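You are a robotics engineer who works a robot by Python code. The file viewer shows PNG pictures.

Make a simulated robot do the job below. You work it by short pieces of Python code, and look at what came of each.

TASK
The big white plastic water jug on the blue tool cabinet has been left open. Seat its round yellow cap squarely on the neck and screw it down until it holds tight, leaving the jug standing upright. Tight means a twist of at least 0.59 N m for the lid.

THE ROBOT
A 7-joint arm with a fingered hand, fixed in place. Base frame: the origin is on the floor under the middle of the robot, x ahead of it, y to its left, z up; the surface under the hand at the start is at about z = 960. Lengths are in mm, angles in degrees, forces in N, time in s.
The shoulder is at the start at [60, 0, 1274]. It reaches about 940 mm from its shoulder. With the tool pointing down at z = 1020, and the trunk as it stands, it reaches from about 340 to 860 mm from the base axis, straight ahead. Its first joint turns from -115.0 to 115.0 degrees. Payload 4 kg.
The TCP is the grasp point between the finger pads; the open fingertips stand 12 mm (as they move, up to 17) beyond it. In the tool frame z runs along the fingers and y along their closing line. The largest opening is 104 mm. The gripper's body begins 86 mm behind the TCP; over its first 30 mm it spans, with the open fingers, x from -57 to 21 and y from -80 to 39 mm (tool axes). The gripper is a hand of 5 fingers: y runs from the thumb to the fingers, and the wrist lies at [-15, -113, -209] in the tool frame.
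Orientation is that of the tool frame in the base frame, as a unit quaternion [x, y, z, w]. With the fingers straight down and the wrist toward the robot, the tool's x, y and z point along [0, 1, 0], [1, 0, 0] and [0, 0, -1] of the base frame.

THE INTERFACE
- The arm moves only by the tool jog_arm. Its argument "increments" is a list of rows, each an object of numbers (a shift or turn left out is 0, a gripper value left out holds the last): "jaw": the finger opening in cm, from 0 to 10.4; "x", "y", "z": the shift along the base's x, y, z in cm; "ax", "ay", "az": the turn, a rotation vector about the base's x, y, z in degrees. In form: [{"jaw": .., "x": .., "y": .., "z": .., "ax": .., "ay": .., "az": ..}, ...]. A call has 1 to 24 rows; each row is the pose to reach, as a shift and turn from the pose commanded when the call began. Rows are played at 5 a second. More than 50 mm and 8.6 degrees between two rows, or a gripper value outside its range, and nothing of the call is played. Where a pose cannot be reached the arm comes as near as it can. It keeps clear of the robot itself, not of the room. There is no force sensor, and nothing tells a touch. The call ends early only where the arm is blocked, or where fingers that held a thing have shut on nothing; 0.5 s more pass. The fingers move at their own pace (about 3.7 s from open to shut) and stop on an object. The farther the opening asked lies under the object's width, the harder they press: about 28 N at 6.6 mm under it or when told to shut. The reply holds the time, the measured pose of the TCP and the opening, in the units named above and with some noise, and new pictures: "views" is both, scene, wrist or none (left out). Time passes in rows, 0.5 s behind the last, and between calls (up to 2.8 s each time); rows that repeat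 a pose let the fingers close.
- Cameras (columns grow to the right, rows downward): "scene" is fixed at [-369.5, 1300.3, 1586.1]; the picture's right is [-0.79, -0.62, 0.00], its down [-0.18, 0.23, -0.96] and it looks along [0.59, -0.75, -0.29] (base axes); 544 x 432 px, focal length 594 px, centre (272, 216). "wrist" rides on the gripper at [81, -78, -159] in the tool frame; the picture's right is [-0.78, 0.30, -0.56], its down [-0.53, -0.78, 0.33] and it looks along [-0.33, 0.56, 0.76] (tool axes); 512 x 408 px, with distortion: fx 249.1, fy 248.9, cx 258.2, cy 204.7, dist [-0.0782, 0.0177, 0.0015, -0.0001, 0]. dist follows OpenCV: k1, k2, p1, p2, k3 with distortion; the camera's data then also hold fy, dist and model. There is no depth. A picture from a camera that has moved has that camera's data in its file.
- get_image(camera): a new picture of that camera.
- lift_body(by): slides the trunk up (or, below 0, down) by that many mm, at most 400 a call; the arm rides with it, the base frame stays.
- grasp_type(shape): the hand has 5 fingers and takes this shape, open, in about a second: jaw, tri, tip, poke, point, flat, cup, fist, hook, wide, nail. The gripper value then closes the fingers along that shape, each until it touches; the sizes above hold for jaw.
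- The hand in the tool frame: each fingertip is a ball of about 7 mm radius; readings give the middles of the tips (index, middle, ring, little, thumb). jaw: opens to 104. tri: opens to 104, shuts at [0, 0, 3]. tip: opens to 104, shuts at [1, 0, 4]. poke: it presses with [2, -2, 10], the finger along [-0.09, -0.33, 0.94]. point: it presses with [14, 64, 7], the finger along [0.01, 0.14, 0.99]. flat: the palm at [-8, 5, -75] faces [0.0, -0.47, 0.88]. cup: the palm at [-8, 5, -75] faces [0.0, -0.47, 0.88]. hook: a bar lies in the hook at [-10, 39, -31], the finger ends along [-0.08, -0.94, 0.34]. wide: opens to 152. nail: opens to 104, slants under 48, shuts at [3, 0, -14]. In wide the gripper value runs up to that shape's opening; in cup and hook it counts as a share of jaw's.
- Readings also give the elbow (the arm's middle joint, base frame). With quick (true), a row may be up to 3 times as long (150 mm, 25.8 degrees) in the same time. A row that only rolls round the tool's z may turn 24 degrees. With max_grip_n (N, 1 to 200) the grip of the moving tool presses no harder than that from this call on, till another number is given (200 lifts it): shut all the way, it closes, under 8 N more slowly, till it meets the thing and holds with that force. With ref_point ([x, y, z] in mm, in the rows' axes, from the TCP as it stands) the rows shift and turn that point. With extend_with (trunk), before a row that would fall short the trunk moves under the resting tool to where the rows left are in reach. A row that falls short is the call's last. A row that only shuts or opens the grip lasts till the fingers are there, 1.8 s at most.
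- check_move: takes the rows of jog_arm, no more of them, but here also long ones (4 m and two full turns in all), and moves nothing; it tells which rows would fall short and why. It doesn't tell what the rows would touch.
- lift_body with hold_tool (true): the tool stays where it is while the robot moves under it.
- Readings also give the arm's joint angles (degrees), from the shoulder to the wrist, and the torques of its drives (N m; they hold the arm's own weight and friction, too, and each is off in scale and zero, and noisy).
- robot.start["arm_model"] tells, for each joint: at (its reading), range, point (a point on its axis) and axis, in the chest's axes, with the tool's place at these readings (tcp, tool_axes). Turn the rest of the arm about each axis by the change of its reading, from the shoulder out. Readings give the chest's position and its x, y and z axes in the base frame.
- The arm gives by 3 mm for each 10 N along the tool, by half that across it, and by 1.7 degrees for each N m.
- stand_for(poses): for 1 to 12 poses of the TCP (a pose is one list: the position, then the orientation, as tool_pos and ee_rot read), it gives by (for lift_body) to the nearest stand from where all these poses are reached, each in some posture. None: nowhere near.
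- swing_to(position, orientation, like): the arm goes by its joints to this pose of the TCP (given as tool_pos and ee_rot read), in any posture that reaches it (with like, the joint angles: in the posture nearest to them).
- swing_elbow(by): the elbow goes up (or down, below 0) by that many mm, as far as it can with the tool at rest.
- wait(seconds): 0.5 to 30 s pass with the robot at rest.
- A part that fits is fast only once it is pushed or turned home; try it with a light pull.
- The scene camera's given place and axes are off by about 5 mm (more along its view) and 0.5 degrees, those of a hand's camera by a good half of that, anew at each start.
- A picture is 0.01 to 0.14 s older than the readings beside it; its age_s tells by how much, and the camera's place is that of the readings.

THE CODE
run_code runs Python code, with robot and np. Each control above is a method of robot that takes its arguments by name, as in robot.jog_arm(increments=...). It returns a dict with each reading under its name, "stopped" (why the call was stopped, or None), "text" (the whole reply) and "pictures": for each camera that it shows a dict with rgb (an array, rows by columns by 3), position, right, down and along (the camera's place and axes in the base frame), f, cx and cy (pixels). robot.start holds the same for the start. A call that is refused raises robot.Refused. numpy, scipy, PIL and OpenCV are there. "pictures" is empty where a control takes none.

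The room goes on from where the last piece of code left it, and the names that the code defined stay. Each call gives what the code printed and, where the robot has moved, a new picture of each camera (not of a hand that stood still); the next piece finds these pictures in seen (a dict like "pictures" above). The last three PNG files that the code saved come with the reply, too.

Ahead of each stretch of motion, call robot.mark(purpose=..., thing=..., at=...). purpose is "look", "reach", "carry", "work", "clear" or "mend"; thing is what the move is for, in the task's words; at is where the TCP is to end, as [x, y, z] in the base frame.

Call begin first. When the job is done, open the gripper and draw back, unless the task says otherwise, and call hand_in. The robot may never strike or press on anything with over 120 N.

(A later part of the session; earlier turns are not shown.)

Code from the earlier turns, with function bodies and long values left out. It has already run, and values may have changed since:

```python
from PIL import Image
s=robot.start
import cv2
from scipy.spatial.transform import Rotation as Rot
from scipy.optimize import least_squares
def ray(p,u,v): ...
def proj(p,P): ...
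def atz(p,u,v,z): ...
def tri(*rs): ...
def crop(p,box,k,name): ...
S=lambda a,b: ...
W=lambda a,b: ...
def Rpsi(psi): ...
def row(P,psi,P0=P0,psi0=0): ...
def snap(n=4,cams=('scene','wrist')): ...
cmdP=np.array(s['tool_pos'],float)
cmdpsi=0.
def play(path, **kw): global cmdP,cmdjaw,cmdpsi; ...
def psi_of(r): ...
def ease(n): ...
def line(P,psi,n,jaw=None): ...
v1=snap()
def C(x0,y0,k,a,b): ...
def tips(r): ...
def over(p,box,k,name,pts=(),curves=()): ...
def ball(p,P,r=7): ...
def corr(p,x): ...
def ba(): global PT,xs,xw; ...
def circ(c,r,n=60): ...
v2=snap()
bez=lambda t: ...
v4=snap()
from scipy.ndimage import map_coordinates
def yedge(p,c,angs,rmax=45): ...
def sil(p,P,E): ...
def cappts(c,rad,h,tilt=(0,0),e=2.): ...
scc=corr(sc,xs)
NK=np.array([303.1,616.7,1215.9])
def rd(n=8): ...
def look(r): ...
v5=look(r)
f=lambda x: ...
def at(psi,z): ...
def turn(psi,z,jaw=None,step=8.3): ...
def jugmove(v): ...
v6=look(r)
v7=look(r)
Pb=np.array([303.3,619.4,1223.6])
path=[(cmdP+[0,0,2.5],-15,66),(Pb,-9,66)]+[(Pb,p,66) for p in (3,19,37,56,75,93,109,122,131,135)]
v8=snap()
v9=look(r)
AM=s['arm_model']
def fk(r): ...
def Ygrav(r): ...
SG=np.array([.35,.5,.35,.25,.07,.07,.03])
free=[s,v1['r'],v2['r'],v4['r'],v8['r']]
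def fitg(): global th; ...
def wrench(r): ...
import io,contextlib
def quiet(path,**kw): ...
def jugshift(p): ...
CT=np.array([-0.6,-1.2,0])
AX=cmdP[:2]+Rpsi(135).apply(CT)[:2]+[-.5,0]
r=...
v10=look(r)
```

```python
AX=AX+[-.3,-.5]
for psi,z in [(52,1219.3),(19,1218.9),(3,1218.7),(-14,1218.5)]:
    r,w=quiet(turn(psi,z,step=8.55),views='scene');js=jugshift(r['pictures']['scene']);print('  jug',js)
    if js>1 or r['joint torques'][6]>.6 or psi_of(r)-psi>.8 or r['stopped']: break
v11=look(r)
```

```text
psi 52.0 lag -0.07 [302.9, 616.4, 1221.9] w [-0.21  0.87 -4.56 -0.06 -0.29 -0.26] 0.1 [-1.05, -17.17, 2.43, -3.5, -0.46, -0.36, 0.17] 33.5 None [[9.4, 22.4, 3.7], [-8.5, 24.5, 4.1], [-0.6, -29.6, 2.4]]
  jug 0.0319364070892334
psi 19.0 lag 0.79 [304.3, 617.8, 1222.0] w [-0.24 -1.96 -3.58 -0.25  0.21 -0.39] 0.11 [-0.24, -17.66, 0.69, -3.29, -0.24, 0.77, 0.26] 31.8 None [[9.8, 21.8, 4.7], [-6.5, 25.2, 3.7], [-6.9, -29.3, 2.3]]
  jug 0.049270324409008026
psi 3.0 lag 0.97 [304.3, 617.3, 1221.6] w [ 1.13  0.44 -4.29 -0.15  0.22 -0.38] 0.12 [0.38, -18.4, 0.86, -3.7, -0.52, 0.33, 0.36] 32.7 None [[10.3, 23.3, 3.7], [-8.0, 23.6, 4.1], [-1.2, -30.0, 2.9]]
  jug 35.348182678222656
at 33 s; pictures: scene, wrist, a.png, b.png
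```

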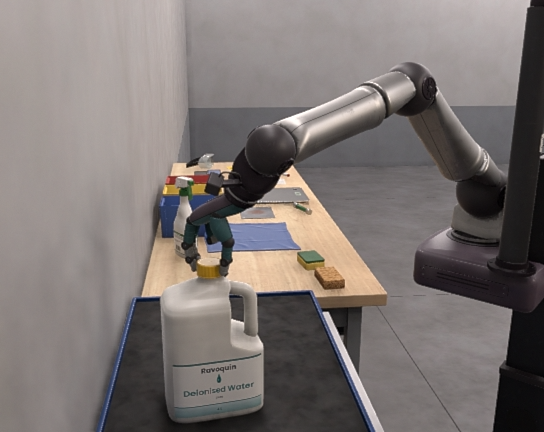

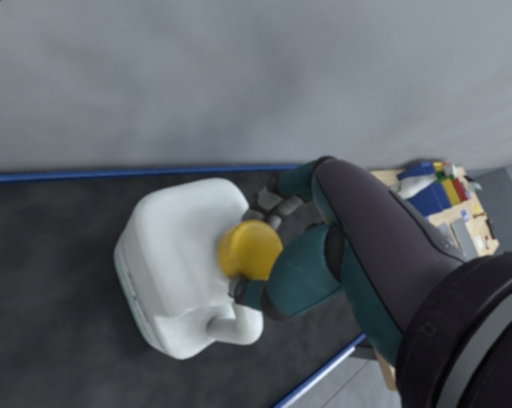

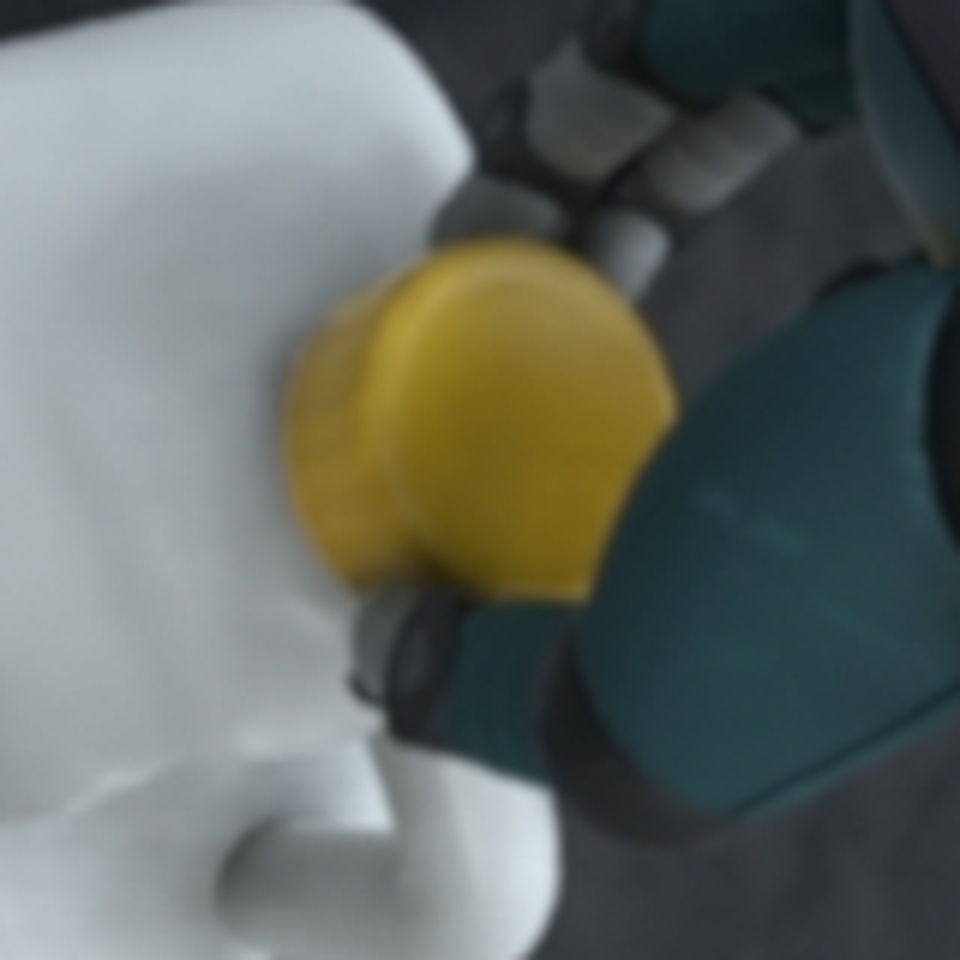

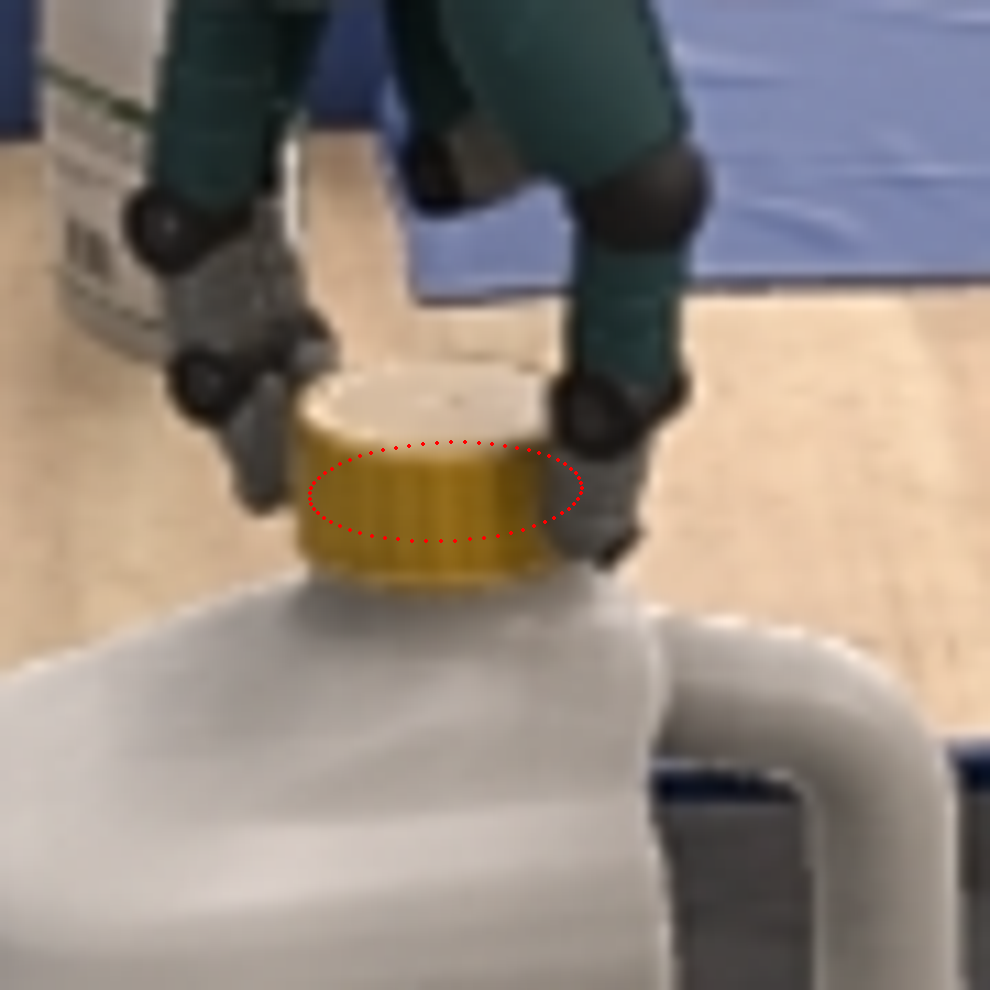

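```python
# jug label plane from the start pose; fit the jug's turn about its neck by warping the label
from scipy.ndimage import gaussian_filter
gray=lambda p:cv2.cvtColor(p['rgb'],cv2.COLOR_RGB2GRAY).astype(float)
hp=lambda g:gaussian_filter(g,.8)-gaussian_filter(g,4)
az=np.radians(164.);nrm=np.array([np.cos(az),np.sin(az),0]);HW=58
uu,vv=np.meshgrid(np.arange(192,258),np.arange(355,405));m=(vv>372-(uu-187)*.31-6)&(vv<414-(uu-187)*.33)
LP=[]
for u,v in zip(uu[m],vv[m]):
    o_,d_=ray(scc,u,v);LP.append(o_+d_*((NK@nrm+HW-o_@nrm)/(d_@nrm)))
LP=np.array(LP);ref=hp(gray(v4['scene']))[vv[m],uu[m]]
def jugang(p):
    g=hp(gray(p))
    def f(x):
        Q=Rot.from_euler('z',x[0],degrees=True).apply(LP-NK)+NK+[x[1],x[2],0];uv=proj(scc,Q)
        return np.r_[map_coordinates(g,[uv[:,1],uv[:,0]],order=1)-ref,5*x[1],5*x[2]]
    a=min(np.arange(-50,10,1.),key=lambda a:(f([a,0,0])**2).sum());o=least_squares(f,[a,0.1,0.1],diff_step=1e-2)
    return o.x,o.fun.std()
print(jugang(v10['scene']),jugang(v11['scene']),ref.std())
im=Image.new('RGB',(1300,900))
for i,v in enumerate((v10,v11)): im.paste(Image.fromarray(v['scene']['rgb']).crop((150,250,280,430)).resize((650,900),Image.BICUBIC),(650*i,0))
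im.save('a.png')
```

```text
(array([-0.01, -0.  ,  0.03]), np.float64(0.4773915439190975)) (array([-18.4 ,  -1.18,   1.62]), np.float64(3.442797428495142)) 12.840571604097553
at 33 s; pictures: a.png
```

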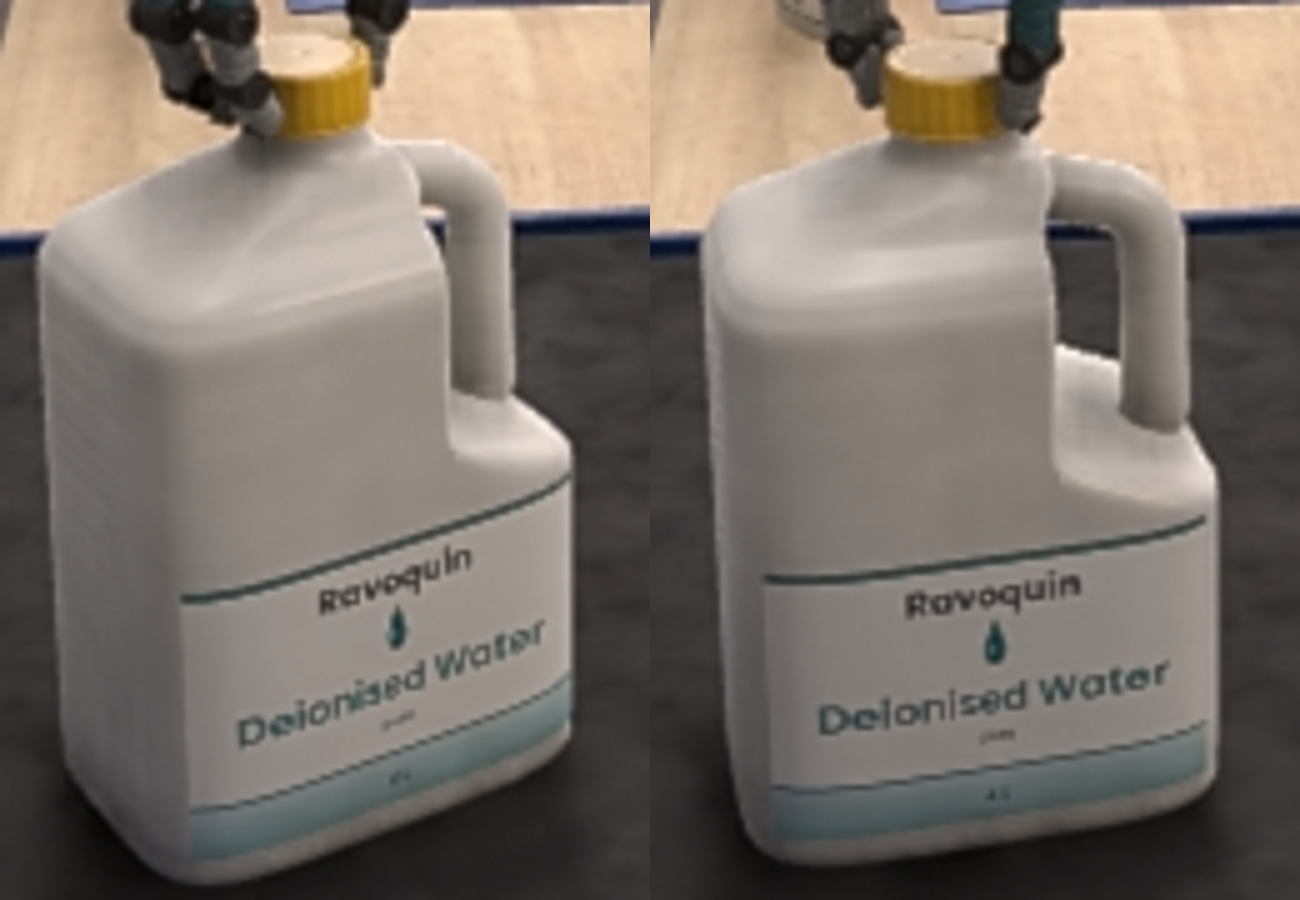

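```python
robot.mark(purpose='work',thing='yellow cap',at=[304,617,1220])
r,w=quiet([(at(3,1216),3,None),(at(3,1213),3,None),(at(2.5,1210.5),2.5,None),(at(1,1210),1,None),(at(-1,1210),-1,None)],views='scene')
print(r['text'])
v12=look(r);print(jugang(v12['scene']))
```

```text
psi -1 lag 1.0 [305.3, 618.2, 1220.5] w [  1.09   2.37 -15.81  -0.5    0.76  -0.4 ] 0.13 [-0.29, -9.7, 1.09, -0.09, 1.27, 0.4, 0.12] 32.8 None [[9.5, 22.2, 3.2], [-7.8, 24.4, 3.6], [-4.1, -30.6, 3.0]]
time_s: 34.4
tool_pos: [305.3, 618.2, 1220.5]
ee_rot: [0.707, 0.707, 0.006, -0.001]
grip_width: 32.8
shape: tri
fingertips: [[9.5, 22.2, 3.2], [-7.8, 24.4, 3.6], [-25.2, -5.2, -64.9], [-36.5, -4.8, -71.0], [-4.1, -30.6, 3.0]]
joint angles: [-74.6, 50.6, 7.4, 50.6, -43.9, 75.0, 89.5]
joint torques: [-0.29, -9.7, 1.09, -0.09, 1.27, 0.4, 0.12]
elbow: [131.7, 261.8, 1497.5]
joints allow a turn about the tool's z of: [30.0, -150.0]
trunk travel left (down, up): [-854.0, 136.0]
chest position: [0.0, 1.4, 1273.7]
chest axes: [[1.0, -0.0001, 0.0003], [0.0001, 1.0, -0.0013], [-0.0003, 0.0013, 1.0]]
(array([-18.38,  -1.14,   1.67]), np.float64(3.428994025007657))
at 34 s; pictures: scene, wrist, a.png, b.png
```

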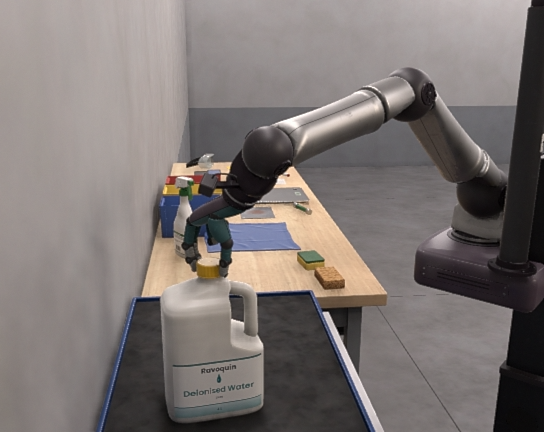

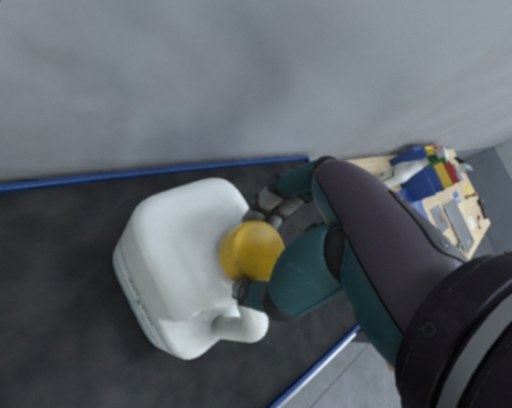

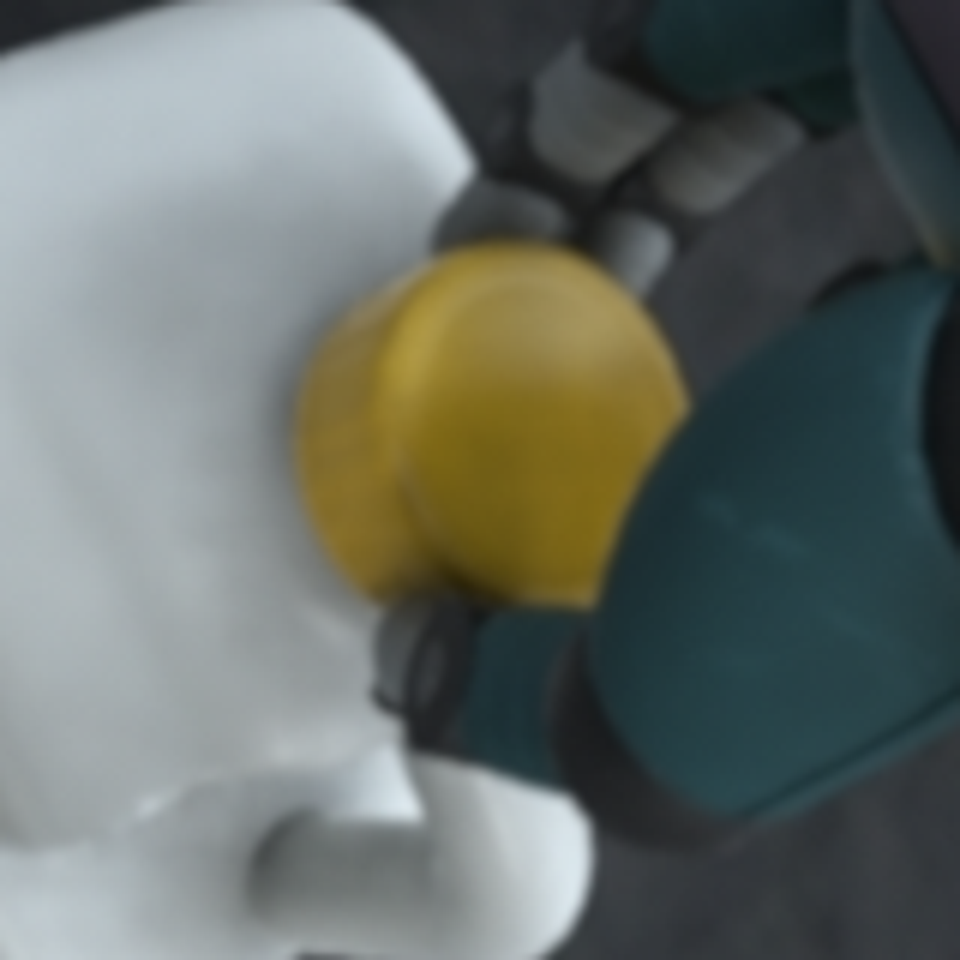

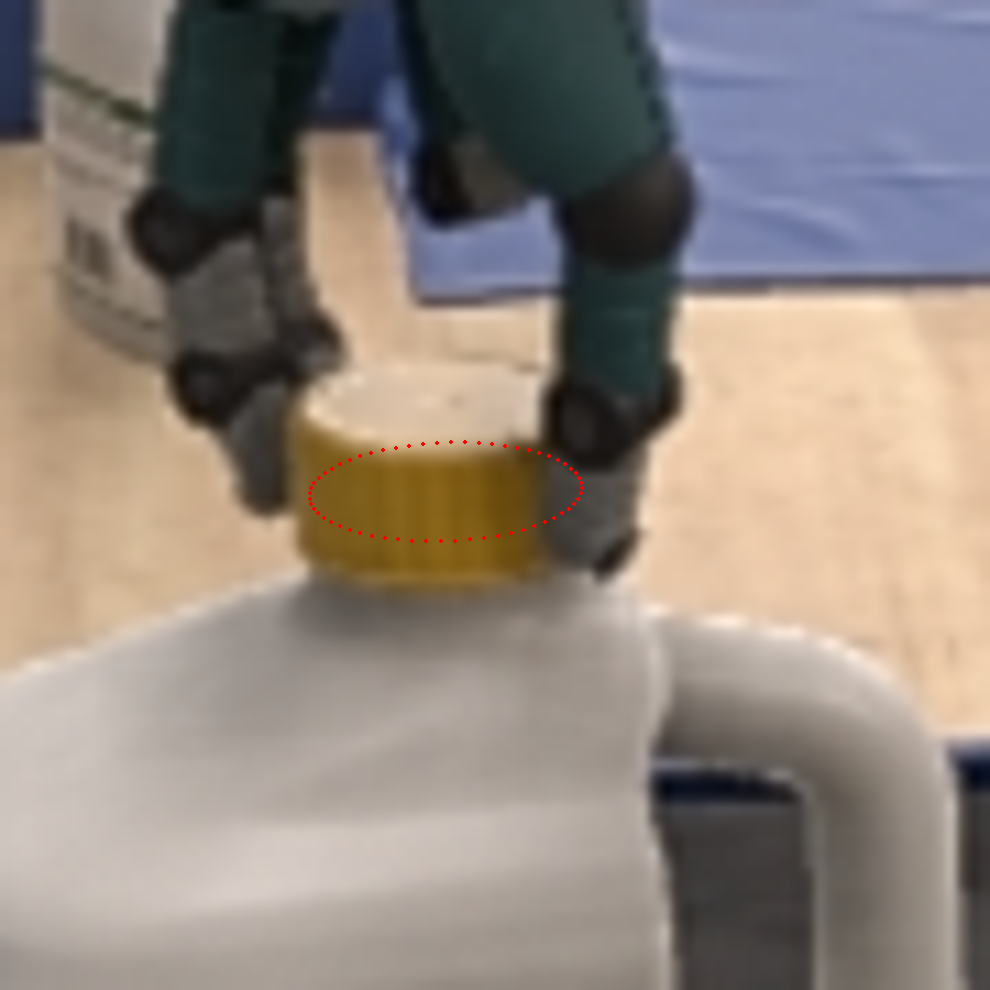

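```python
from scipy.ndimage import gaussian_filter1d
AZ=np.arange(80,181,.5)
def ribs(p,c=NK):
    g=gray(p);out=[]
    for z in np.arange(1212,1225,1.):
        P=np.c_[c[0]+23.5*np.cos(np.radians(AZ)),c[1]+23.5*np.sin(np.radians(AZ)),z+0*AZ];uv=proj(scc,P)
        out.append(map_coordinates(g,[uv[:,1],uv[:,0]],order=3))
    a=np.mean(out,0);return a-gaussian_filter1d(a,10)
def ribshift(pa,pb):
    a,b=ribs(pa),ribs(pb);sel=(AZ>100)&(AZ<155);ds=np.arange(-10,6,.1)
    cs=[np.corrcoef(a[sel],np.interp(AZ[sel]+d,AZ,b))[0,1] for d in ds];i=np.argmax(cs);return round(ds[i],1),round(cs[i],2)
print('11->12',ribshift(v11['scene'],v12['scene']))
prev=v12;steps=[v11,v12]
for psi,z in [(-5,1207.5),(-9,1207),(-13,1207)]:
    r,w=quiet(turn(psi,z,step=2.1));v=snap(cams=('scene',));v['r']=r;steps.append(v)
    ja=jugang(v['scene'])[0];print('  jug',ja,'cap',ribshift(prev['scene'],v['scene']));prev=v
    if ja[0]<-19.2 or r['stopped'] or r['fingertips'][4][0]<-10 or w[5]<-.95: break
v13=look(r)
```

```text
11->12 (np.float64(-2.8), np.float64(0.98))
psi -5.0 lag 0.54 [303.7, 619.3, 1220.8] w [  1.46  -0.45 -18.06  -0.66   0.94  -0.59] 0.13 [0.86, -7.51, 0.57, 1.19, 1.61, 1.33, 0.01] 33.0 None [[10.5, 22.8, 2.9], [-9.1, 23.4, 2.2], [-7.0, -29.8, 2.2]]
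  jug [-18.39  -1.14   1.64] cap (np.float64(-0.2), np.float64(0.99))
psi -9.0 lag 0.56 [304.6, 619.9, 1219.7] w [  0.41  -3.31 -18.64  -0.37   1.18  -0.61] 0.13 [1.15, -8.17, 0.81, 2.09, 2.13, 1.75, 0.04] 33.2 None [[10.3, 20.2, 3.3], [-8.9, 25.2, 3.6], [-10.0, -29.6, 1.7]]
  jug [-18.4   -1.14   1.64] cap (np.float64(-0.0), np.float64(0.99))
psi -13.0 lag 0.98 [305.8, 619.6, 1220.0] w [ -0.55  -2.64 -17.58  -0.52   1.16  -0.8 ] 0.13 [0.49, -8.34, 0.95, 1.38, 2.19, 1.83, 0.09] 32.9 None [[10.3, 20.2, 3.3], [-8.9, 25.2, 3.6], [-11.3, -28.5, 0.9]]
  jug [-18.96  -0.65   1.06] cap (np.float64(-0.0), np.float64(0.97))
at 37 s; pictures: scene, wrist, a.png, b.png
```

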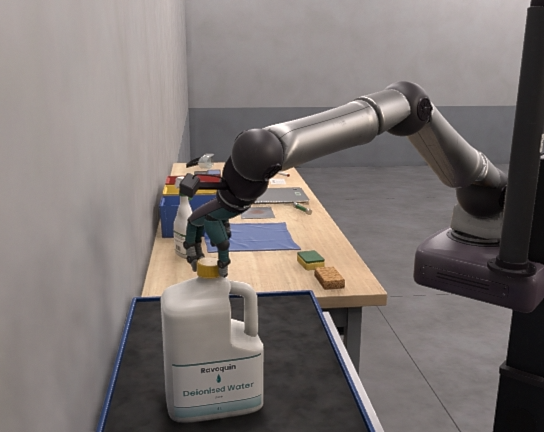

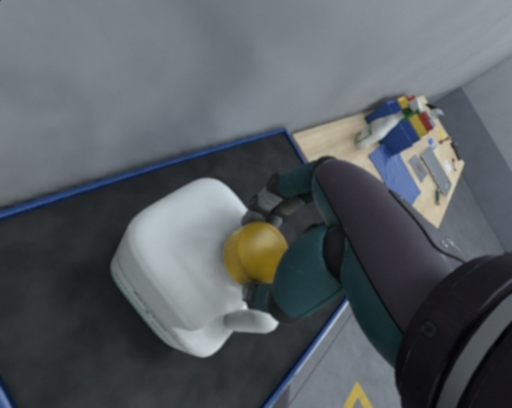

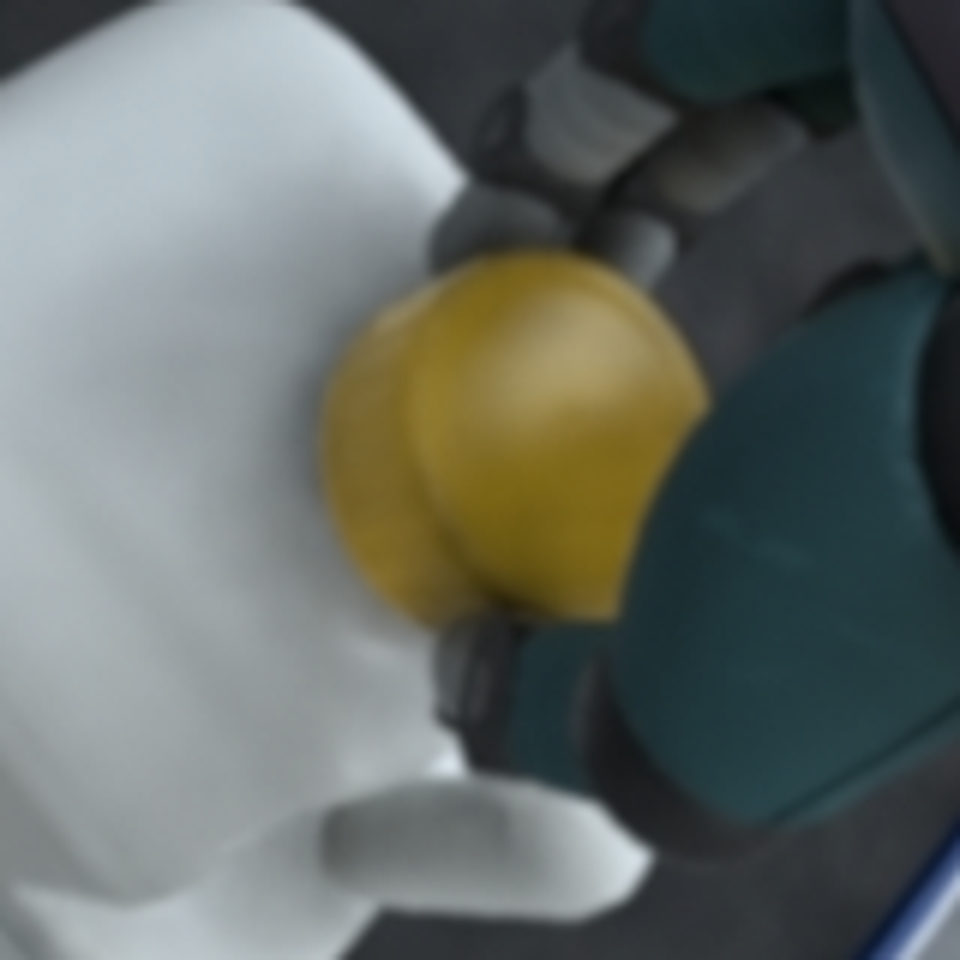

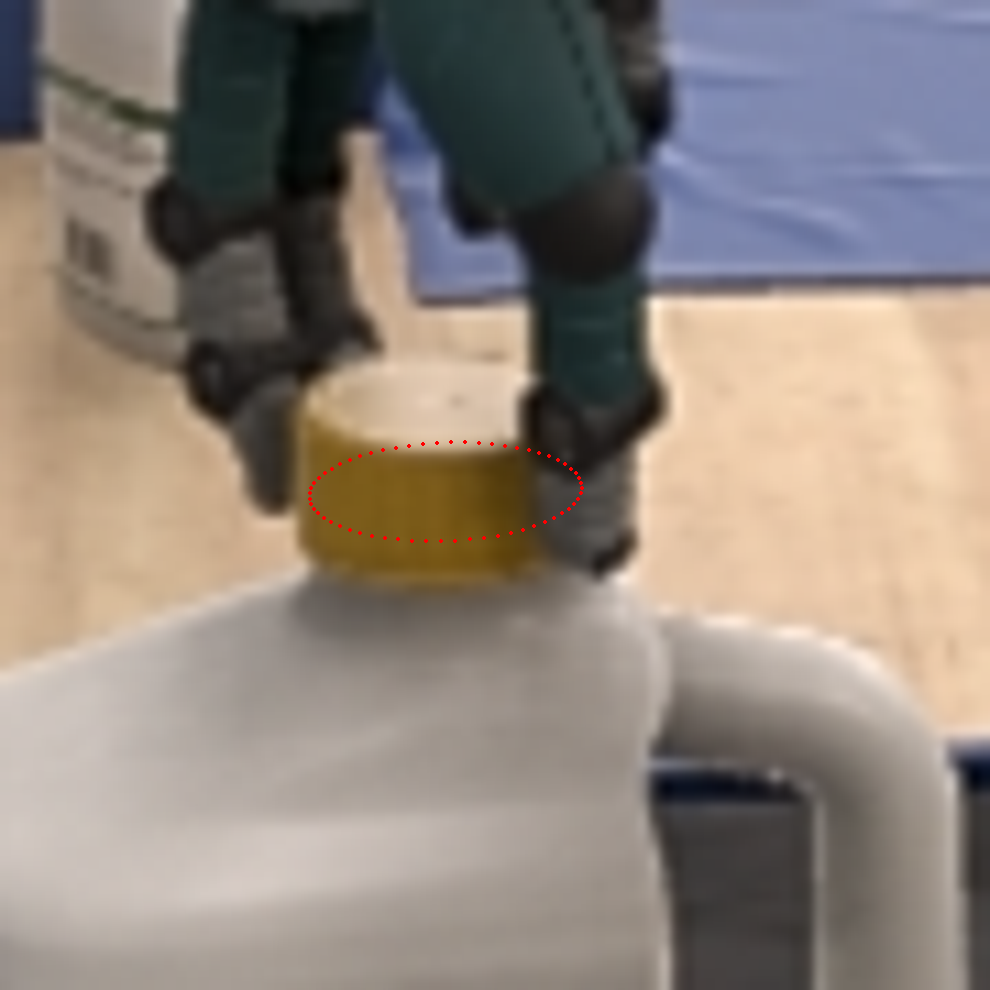

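```python
def wristM(r):
    P,A,Tm=fk(r);t=np.array(r['joint torques'])-Ygrav(r)@th
    M=Tm@np.linalg.solve(A[4:],t[4:]);return M,t
for nm,v in [('v5',v5),('v6',v6),('v7',v7),('v8',v8),('v9',v9),('v10',v10)]+[('st',v) for v in steps]:
    r_=v['r'];M,t=wristM(r_);w,_=wrench(r_);P,A,Tm=fk(r_);Fz=-w[2]
    Fx=(M[1]+.015*Fz)/.213;Tz=M[2]+.113*Fx
    Rm=Rot.from_quat(r_['ee_rot']);ps=psi_of(r_)
    print(nm,round(ps,1),'M',M,'Fx',round(Fx,1),'Tz',round(Tz,2),'res',t,'F',Tm@w[:3],'T',Tm@w[3:],'tilt',np.degrees((Rpsi(ps).inv()*Rm).as_rotvec())[:2],r_['fingertips'][4][0])
for a in free: print(np.array(a['joint torques'])-Ygrav(a)@th)
im=Image.new('RGB',(1500,1000))
for i,v in enumerate(steps):
    a=v['scene']['rgb'][250:285,192:227].astype(float);a=(a*1.5).clip(0,255).astype(np.uint8)
    im.paste(Image.fromarray(a).resize((490,490),Image.BICUBIC),(500*(i%3),500*(i//3)))
im.save('a.png')
```

```text
v5 134.8 M [ 1.5  -0.24  0.13] Fx -0.5 Tz 0.08 res [-0.44  6.23 -3.18  0.64 -1.41  0.48 -0.04] F [-2.35 -0.04  9.11] T [ 0.4   0.36 -0.12] tilt [-0.4   0.08] -1.0
v6 85.2 M [ 0.95  0.17 -0.06] Fx 1.3 Tz 0.08 res [-1.48  4.59 -1.2   2.66  0.13  0.95  0.05] F [1.63 0.99 6.92] T [ 0.33 -0.06  0.1 ] tilt [-0.   -0.11] -1.0
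v7 -15.0 M [ 1.53  1.19 -0.66] Fx 6.0 Tz 0.02 res [-2.12  4.32  1.08  0.4   1.35 -1.54  0.19] F [ 6.96 -2.46  6.29] T [ 0.26 -0.16  0.17] tilt [-0.21  0.27] -0.4
v8 134.9 M [-0.09  0.12 -0.1 ] Fx 0.5 Tz -0.05 res [-0.51  0.12  0.7  -0.61  0.15  0.1  -0.01] F [-0.72  0.26 -1.32] T [ 0.08  0.23 -0.18] tilt [-0.24  0.27] 0.3
v9 134.8 M [ 0.38 -0.25  0.12] Fx -1.3 Tz -0.02 res [ 1.17 -0.73  0.1  -0.89 -0.46 -0.05 -0.05] F [-0.97 -1.58 -1.32] T [ 0.17 -0.06  0.02] tilt [-0.13  0.32] 1.2
v10 85.0 M [ 0.48 -1.08  0.77] Fx -4.7 Tz 0.24 res [ 0.86  2.23 -2.21  0.72 -0.9   0.42 -0.03] F [-1.58  1.34  4.67] T [ 0.21 -0.58  0.49] tilt [-0.21  0.35] -0.6
st 4.0 M [ 0.51 -0.15  0.37] Fx -0.4 Tz 0.32 res [ 0.93  3.44 -0.62  1.29  0.53  0.37  0.2 ] F [0.31 1.14 4.29] T [ 0.23 -0.14  0.38] tilt [-0.1  0.4] -1.2
st -0.0 M [ 2.46 -0.33  0.19] Fx -0.4 Tz 0.14 res [ 0.26 12.55 -0.26  4.88  2.36  0.4  -0.04] F [ 2.16  1.   15.84] T [ 0.76 -0.5   0.41] tilt [-0.41  0.57] -4.1
st -4.5 M [ 2.75 -1.2   0.71] Fx -4.3 Tz 0.22 res [ 1.41 15.05 -0.67  6.1   2.72  1.28 -0.15] F [-0.57  1.43 18.06] T [ 0.88 -0.73  0.6 ] tilt [-0.22  0.58] -7.0
st -8.4 M [ 3.18 -1.62  1.05] Fx -6.3 Tz 0.34 res [ 1.7  14.68 -0.32  6.98  3.26  1.67 -0.13] F [-3.52  0.81 18.58] T [ 1.1  -0.54  0.62] tilt [-0.19  0.75] -10.0
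st -12.0 M [ 3.14 -1.73  1.19] Fx -6.9 Tz 0.41 res [ 1.04 14.76 -0.12  6.25  3.33  1.74 -0.09] F [-3.06 -0.06 17.52] T [ 1.   -0.75  0.81] tilt [-0.15  0.91] -11.3
[-0.17 -0.09 -0.62  0.37 -0.13  0.1   0.02]
[ 0.25 -0.33 -0.38  0.6   0.03  0.11 -0.03]
[ 0.17  1.18 -0.22 -0.06 -0.13 -0.28  0.  ]
[ 0.25 -0.87  0.52 -0.3   0.09 -0.02  0.02]
[-0.51  0.12  0.7  -0.61  0.15  0.1  -0.01]
at 37 s; pictures: a.png
```

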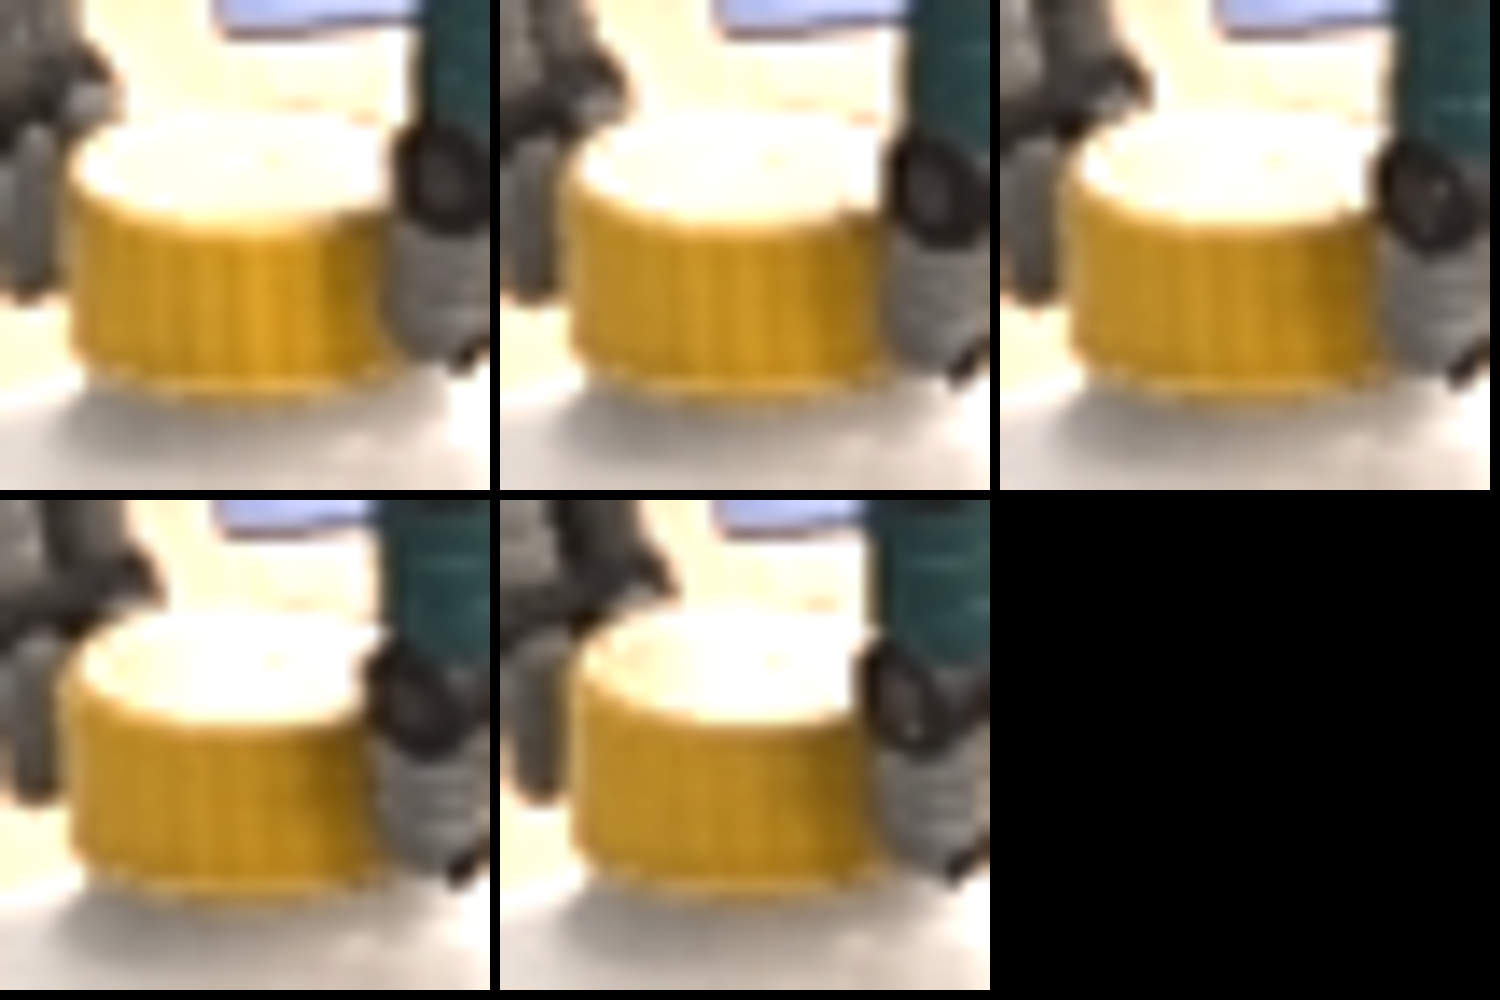

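```python
robot.mark(purpose='reach',thing='yellow cap',at=[294,621,1221])
r,w=quiet([(at(-9,1207),-9,None),(at(-4.5,1208),-4.5,None),(at(-1.5,1213),-1.5,None),(at(-1,1219),-1,58),(at(-1,1221),-1,58)],views='scene')
v=snap(cams=('scene',));print(jugang(v['scene']),ribshift(v13['scene'],v['scene']))
r=robot.grasp_type(shape='jaw');print(r['text']);rfree0=r
Pc=np.array([295.2,622.8,1221.])
n=10
r,w=quiet([(cmdP+(Pc-cmdP)*(i/n),-1+81*i/n,66) for i in range(1,n+1)])
print(r['text'])
v14=look(r);print(jugang(v14['scene']),ribshift(v13['scene'],v14['scene']))
```

```text
psi -1 lag -0.13 [304.5, 617.2, 1221.7] w [-0.83 -0.4   0.35  0.04 -0.11  0.03] 0.13 [-1.23, -22.63, 1.07, -4.8, -1.07, 0.09, 0.11] 58.8 None [[9.2, 37.2, 3.7], [-9.7, 36.8, 4.0], [-2.6, -39.0, 3.3]]
(array([-18.91,  -0.61,   1.08]), np.float64(3.2396852065716155)) (np.float64(0.1), np.float64(0.88))
time_s: 39.4
tool_pos: [295.6, 614.8, 1233.2]
ee_rot: [0.714, 0.7, 0.002, 0.005]
grip_width: 103.6
shape: jaw
fingertips: [[6.0, 58.2, 2.6], [-10.5, 58.4, 4.5], [-27.4, 35.3, 2.5], [-42.8, 49.8, -15.1], [-0.1, -58.9, 1.8]]
joint angles: [-75.5, 50.7, 6.6, 48.9, -43.2, 77.8, 89.0]
joint torques: [1.56, -18.48, 0.27, -3.39, -1.11, -0.18, 0.17]
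elbow: [125.7, 259.4, 1498.7]
trunk travel left (down, up): [-854.0, 136.0]
chest position: [-2.7, 0.0, 1274.6]
chest axes: [[1.0, 0.0011, 0.0025], [-0.0011, 1.0, -0.0002], [-0.0025, 0.0002, 1.0]]
psi 80.0 lag 0.24 [292.4, 620.4, 1221.6] w [-0.37 -1.12  0.62 -0.15  0.06  0.04] 0.1 [-0.4, -19.31, 5.95, -4.51, 0.05, -0.62, 0.12] 67.0 None [[6.5, 39.1, 4.2], [-10.6, 39.6, 4.2], [0.5, -41.0, 3.1]]
time_s: 42.1
tool_pos: [292.4, 620.4, 1221.6]
ee_rot: [0.085, 0.996, -0.002, -0.001]
grip_width: 67.0
shape: jaw
fingertips: [[6.5, 39.1, 4.2], [-10.6, 39.6, 4.2], [-27.8, 41.0, 0.2], [-40.9, 39.2, -11.0], [0.5, -41.0, 3.1]]
joint angles: [-41.4, 45.8, 43.6, 69.8, -33.7, 38.8, 4.8]
joint torques: [-0.4, -19.31, 5.95, -4.51, 0.05, -0.62, 0.12]
elbow: [248.1, 163.2, 1519.6]
joints allow a turn about the tool's z of: [110.0, -70.0]
trunk travel left (down, up): [-854.0, 136.0]
chest position: [1.1, 3.1, 1275.9]
chest axes: [[1.0, 0.0, -0.001], [0.0, 1.0, -0.0024], [0.001, 0.0024, 1.0]]
(array([-18.19,   0.22,   0.47]), np.float64(3.3476090836963888)) (np.float64(1.1), np.float64(0.97))
at 42 s; pictures: scene, wrist, a.png, b.png
```

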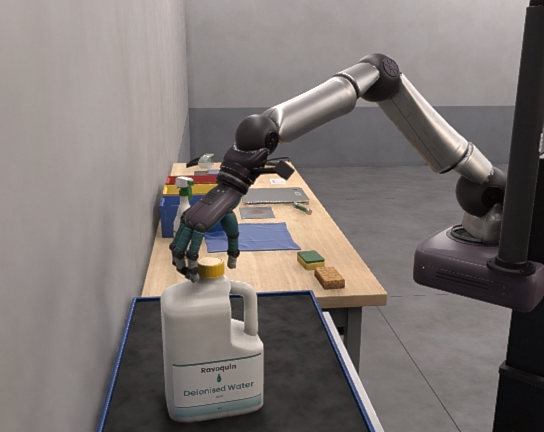

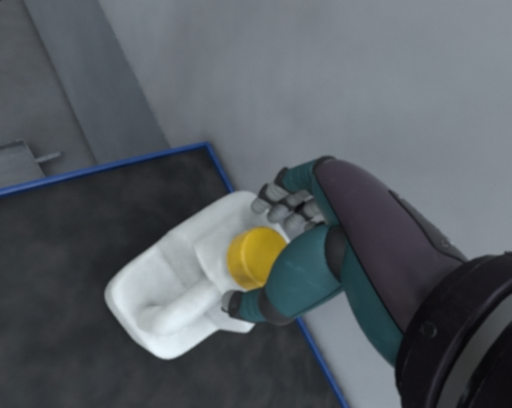

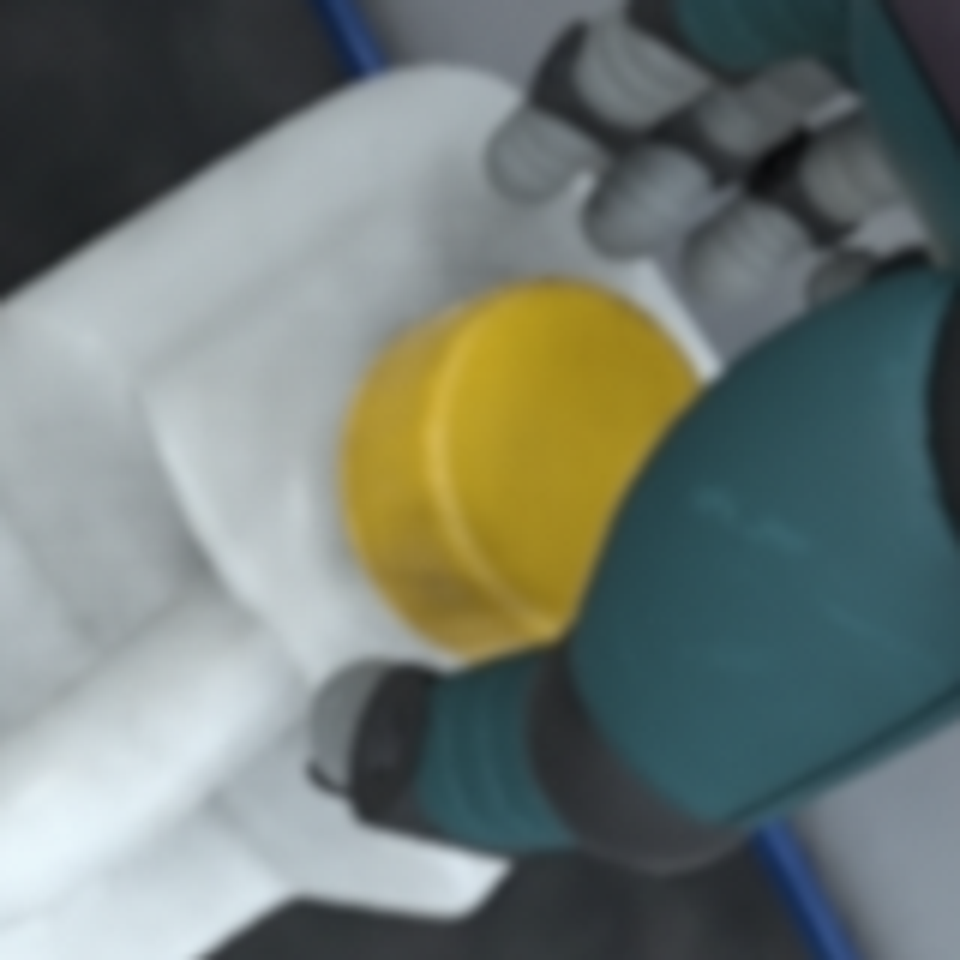

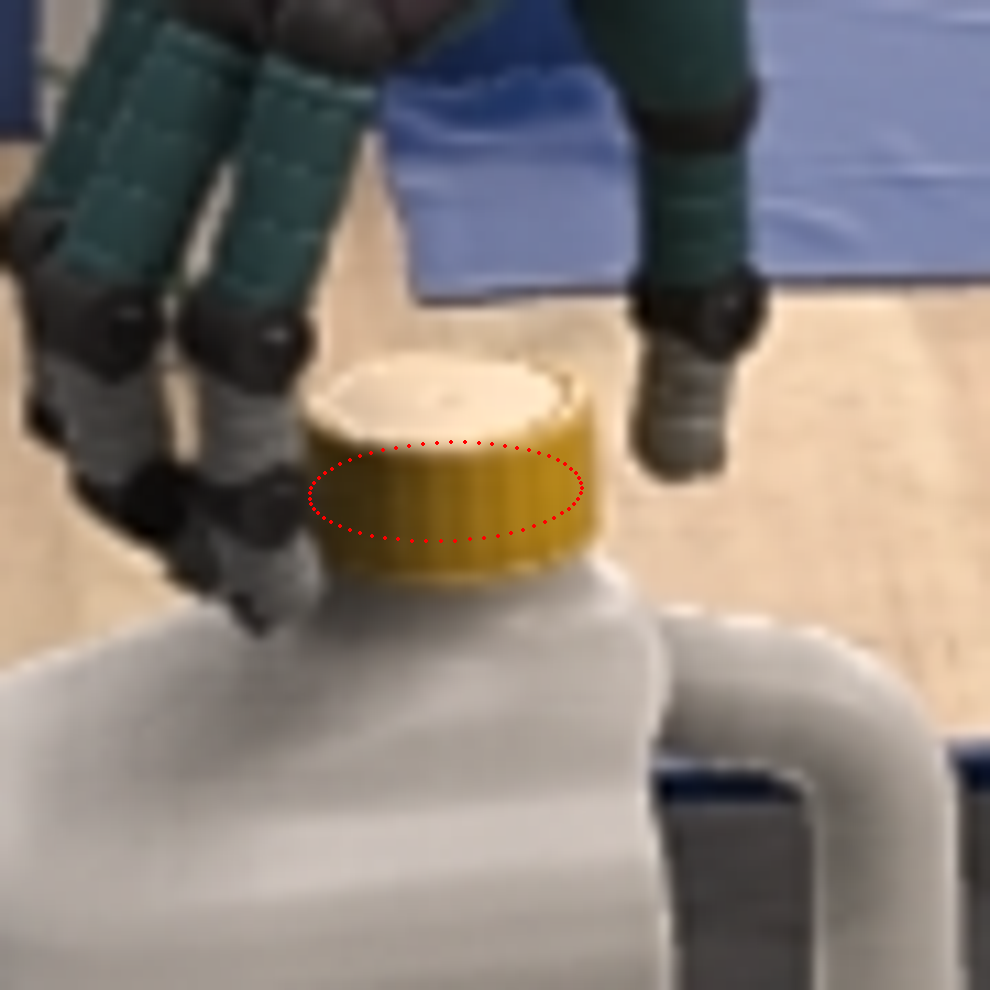

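```python
def capin(v,c=(258,258),an=np.arange(100,320,5)):
    E=yedge(v['wrist'],c,an);p=corr(v['wrist'],xw)
    o=least_squares(lambda x:sil(p,cappts(np.r_[x,1230.3],23.47,22,(0,0),1.5),E),NK[:2],loss='soft_l1',f_scale=.3)
    Rt=Rot.from_quat(v['r']['ee_rot']);return o.x,Rt.inv().apply(np.r_[o.x,1230.3]-v['r']['tool_pos']),o.fun.std()
print(capin(v14));print(capin(v10,(249,250),np.arange(130,340,5)));print(capin(v8,(249,250),np.arange(90,340,5)))
free.append(v14['r']);fitg()
P,A,Tm=fk(v14['r']);J=np.c_[np.cross(A,P[7]-P[:7])@Tm.T,A@Tm.T];print(np.round(J,3))
```

```text
(array([303.97, 616.99]), array([-11.97,  -1.44,  -8.71]), np.float64(0.22306324779741038))
(array([305.77, 616.7 ]), array([-3.15, -0.18, -8.42]), np.float64(0.16340728821271458))
(array([303.37, 617.99]), array([-1.77, -0.52, -7.01]), np.float64(0.20176054732354765))
[19.05  6.85  0.08  1.05  7.72 -0.52 -0.35  1.73  2.03 -0.02  0.18  0.08] 1.5441319372125832
[[-0.65 -0.12  0.    0.   -0.    1.  ]
 [ 0.03 -0.04  0.58  0.78  0.63 -0.  ]
 [ 0.48  0.11 -0.22 -0.45  0.56 -0.7 ]
 [ 0.25 -0.27  0.39  0.86  0.08 -0.49]
 [ 0.17 -0.01 -0.01  0.05  0.97  0.25]
 [-0.02 -0.21  0.11  1.   -0.07  0.05]
 [ 0.04  0.01 -0.01  0.    0.6   0.8 ]]
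at 42 s; pictures: none, as the robot has not moved
```

```python
def tz(r):
    P,A,Tm=fk(r);J=np.c_[np.cross(A,P[7]+Tm.T@np.array([-.010,-.003,.003])-P[:7])@Tm.T,A@Tm.T]
    t=np.array(r['joint torques'])-Ygrav(r)@th-.7*(np.array(v14['r']['joint torques'])-Ygrav(v14['r'])@th)
    sg=np.array([.35,1,.7,.6,.1,.1,.03])
    M=np.vstack([J/sg[:,None],np.diag([1/20,1/20,1/50,1/.7,1/.7,1/5])]);w=np.linalg.lstsq(M,np.r_[t/sg,np.zeros(6)],rcond=None)[0]
    print('  tool wrench at cap',w,'sd',round(np.sqrt(np.linalg.inv(M.T@M)[5,5]),2),'res',t,'ring',r['fingertips'][2],r['ee_rot']);return w
robot.mark(purpose='work',thing='yellow cap',at=[294,620,1220])
Pd=cmdP+[2,-.4,-.5]
r,w=quiet([(Pd,80,58),(Pd,80,0),(Pd,80,0)]);tz(r)
v=snap(cams=('scene',));print(jugang(v['scene']),ribshift(v14['scene'],v['scene']))
r,w=quiet([(Pd-[0,0,d],80,None) for d in (4,9,13,15)]);tz(r)
v15=look(r);print(jugang(v15['scene']),ribshift(v14['scene'],v15['scene']))
```

```text
psi 80 lag 0.13 [296.0, 619.5, 1219.8] w [ 0.6  -0.17  0.74 -0.19 -0.25 -0.2 ] 0.1 [-0.09, -20.05, 5.16, -5.09, -0.34, -0.74, 0.11] 32.3 None [[7.4, 20.4, 4.7], [-10.8, 23.6, 3.7], [0.7, -30.0, 2.9]]
  tool wrench at cap [-0.36  0.82 -0.42  0.12 -0.4   0.29] sd 0.15 res [ 0.35 -0.59 -0.64 -0.58 -0.39 -0.05 -0.02] ring [-28.1, 17.1, 0.1] [0.086, 0.996, -0.002, -0.001]
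(array([-18.2 ,   0.22,   0.47]), np.float64(3.3441046060752466)) (np.float64(0.5), np.float64(0.56))
psi 80 lag -0.1 [295.3, 619.6, 1219.0] w [  3.71   7.6  -20.78  -0.76   0.14  -0.06] 0.1 [-0.46, -6.03, 0.6, 0.43, -0.58, 0.73, -0.01] 33.0 None [[7.4, 20.4, 4.7], [-11.2, 23.6, 3.1], [2.7, -30.5, 2.7]]
  tool wrench at cap [-1.91  9.9  21.48  1.08 -0.31  0.2 ] sd 0.16 res [-0.02 13.62 -5.3   4.93 -0.6   1.48 -0.13] ring [-28.5, 16.3, -0.5] [0.088, 0.996, 0.002, 0.0]
(array([-18.19,   0.22,   0.47]), np.float64(3.354587434490384)) (np.float64(0.4), np.float64(0.56))
at 45 s; pictures: scene, wrist, a.png, b.png
```

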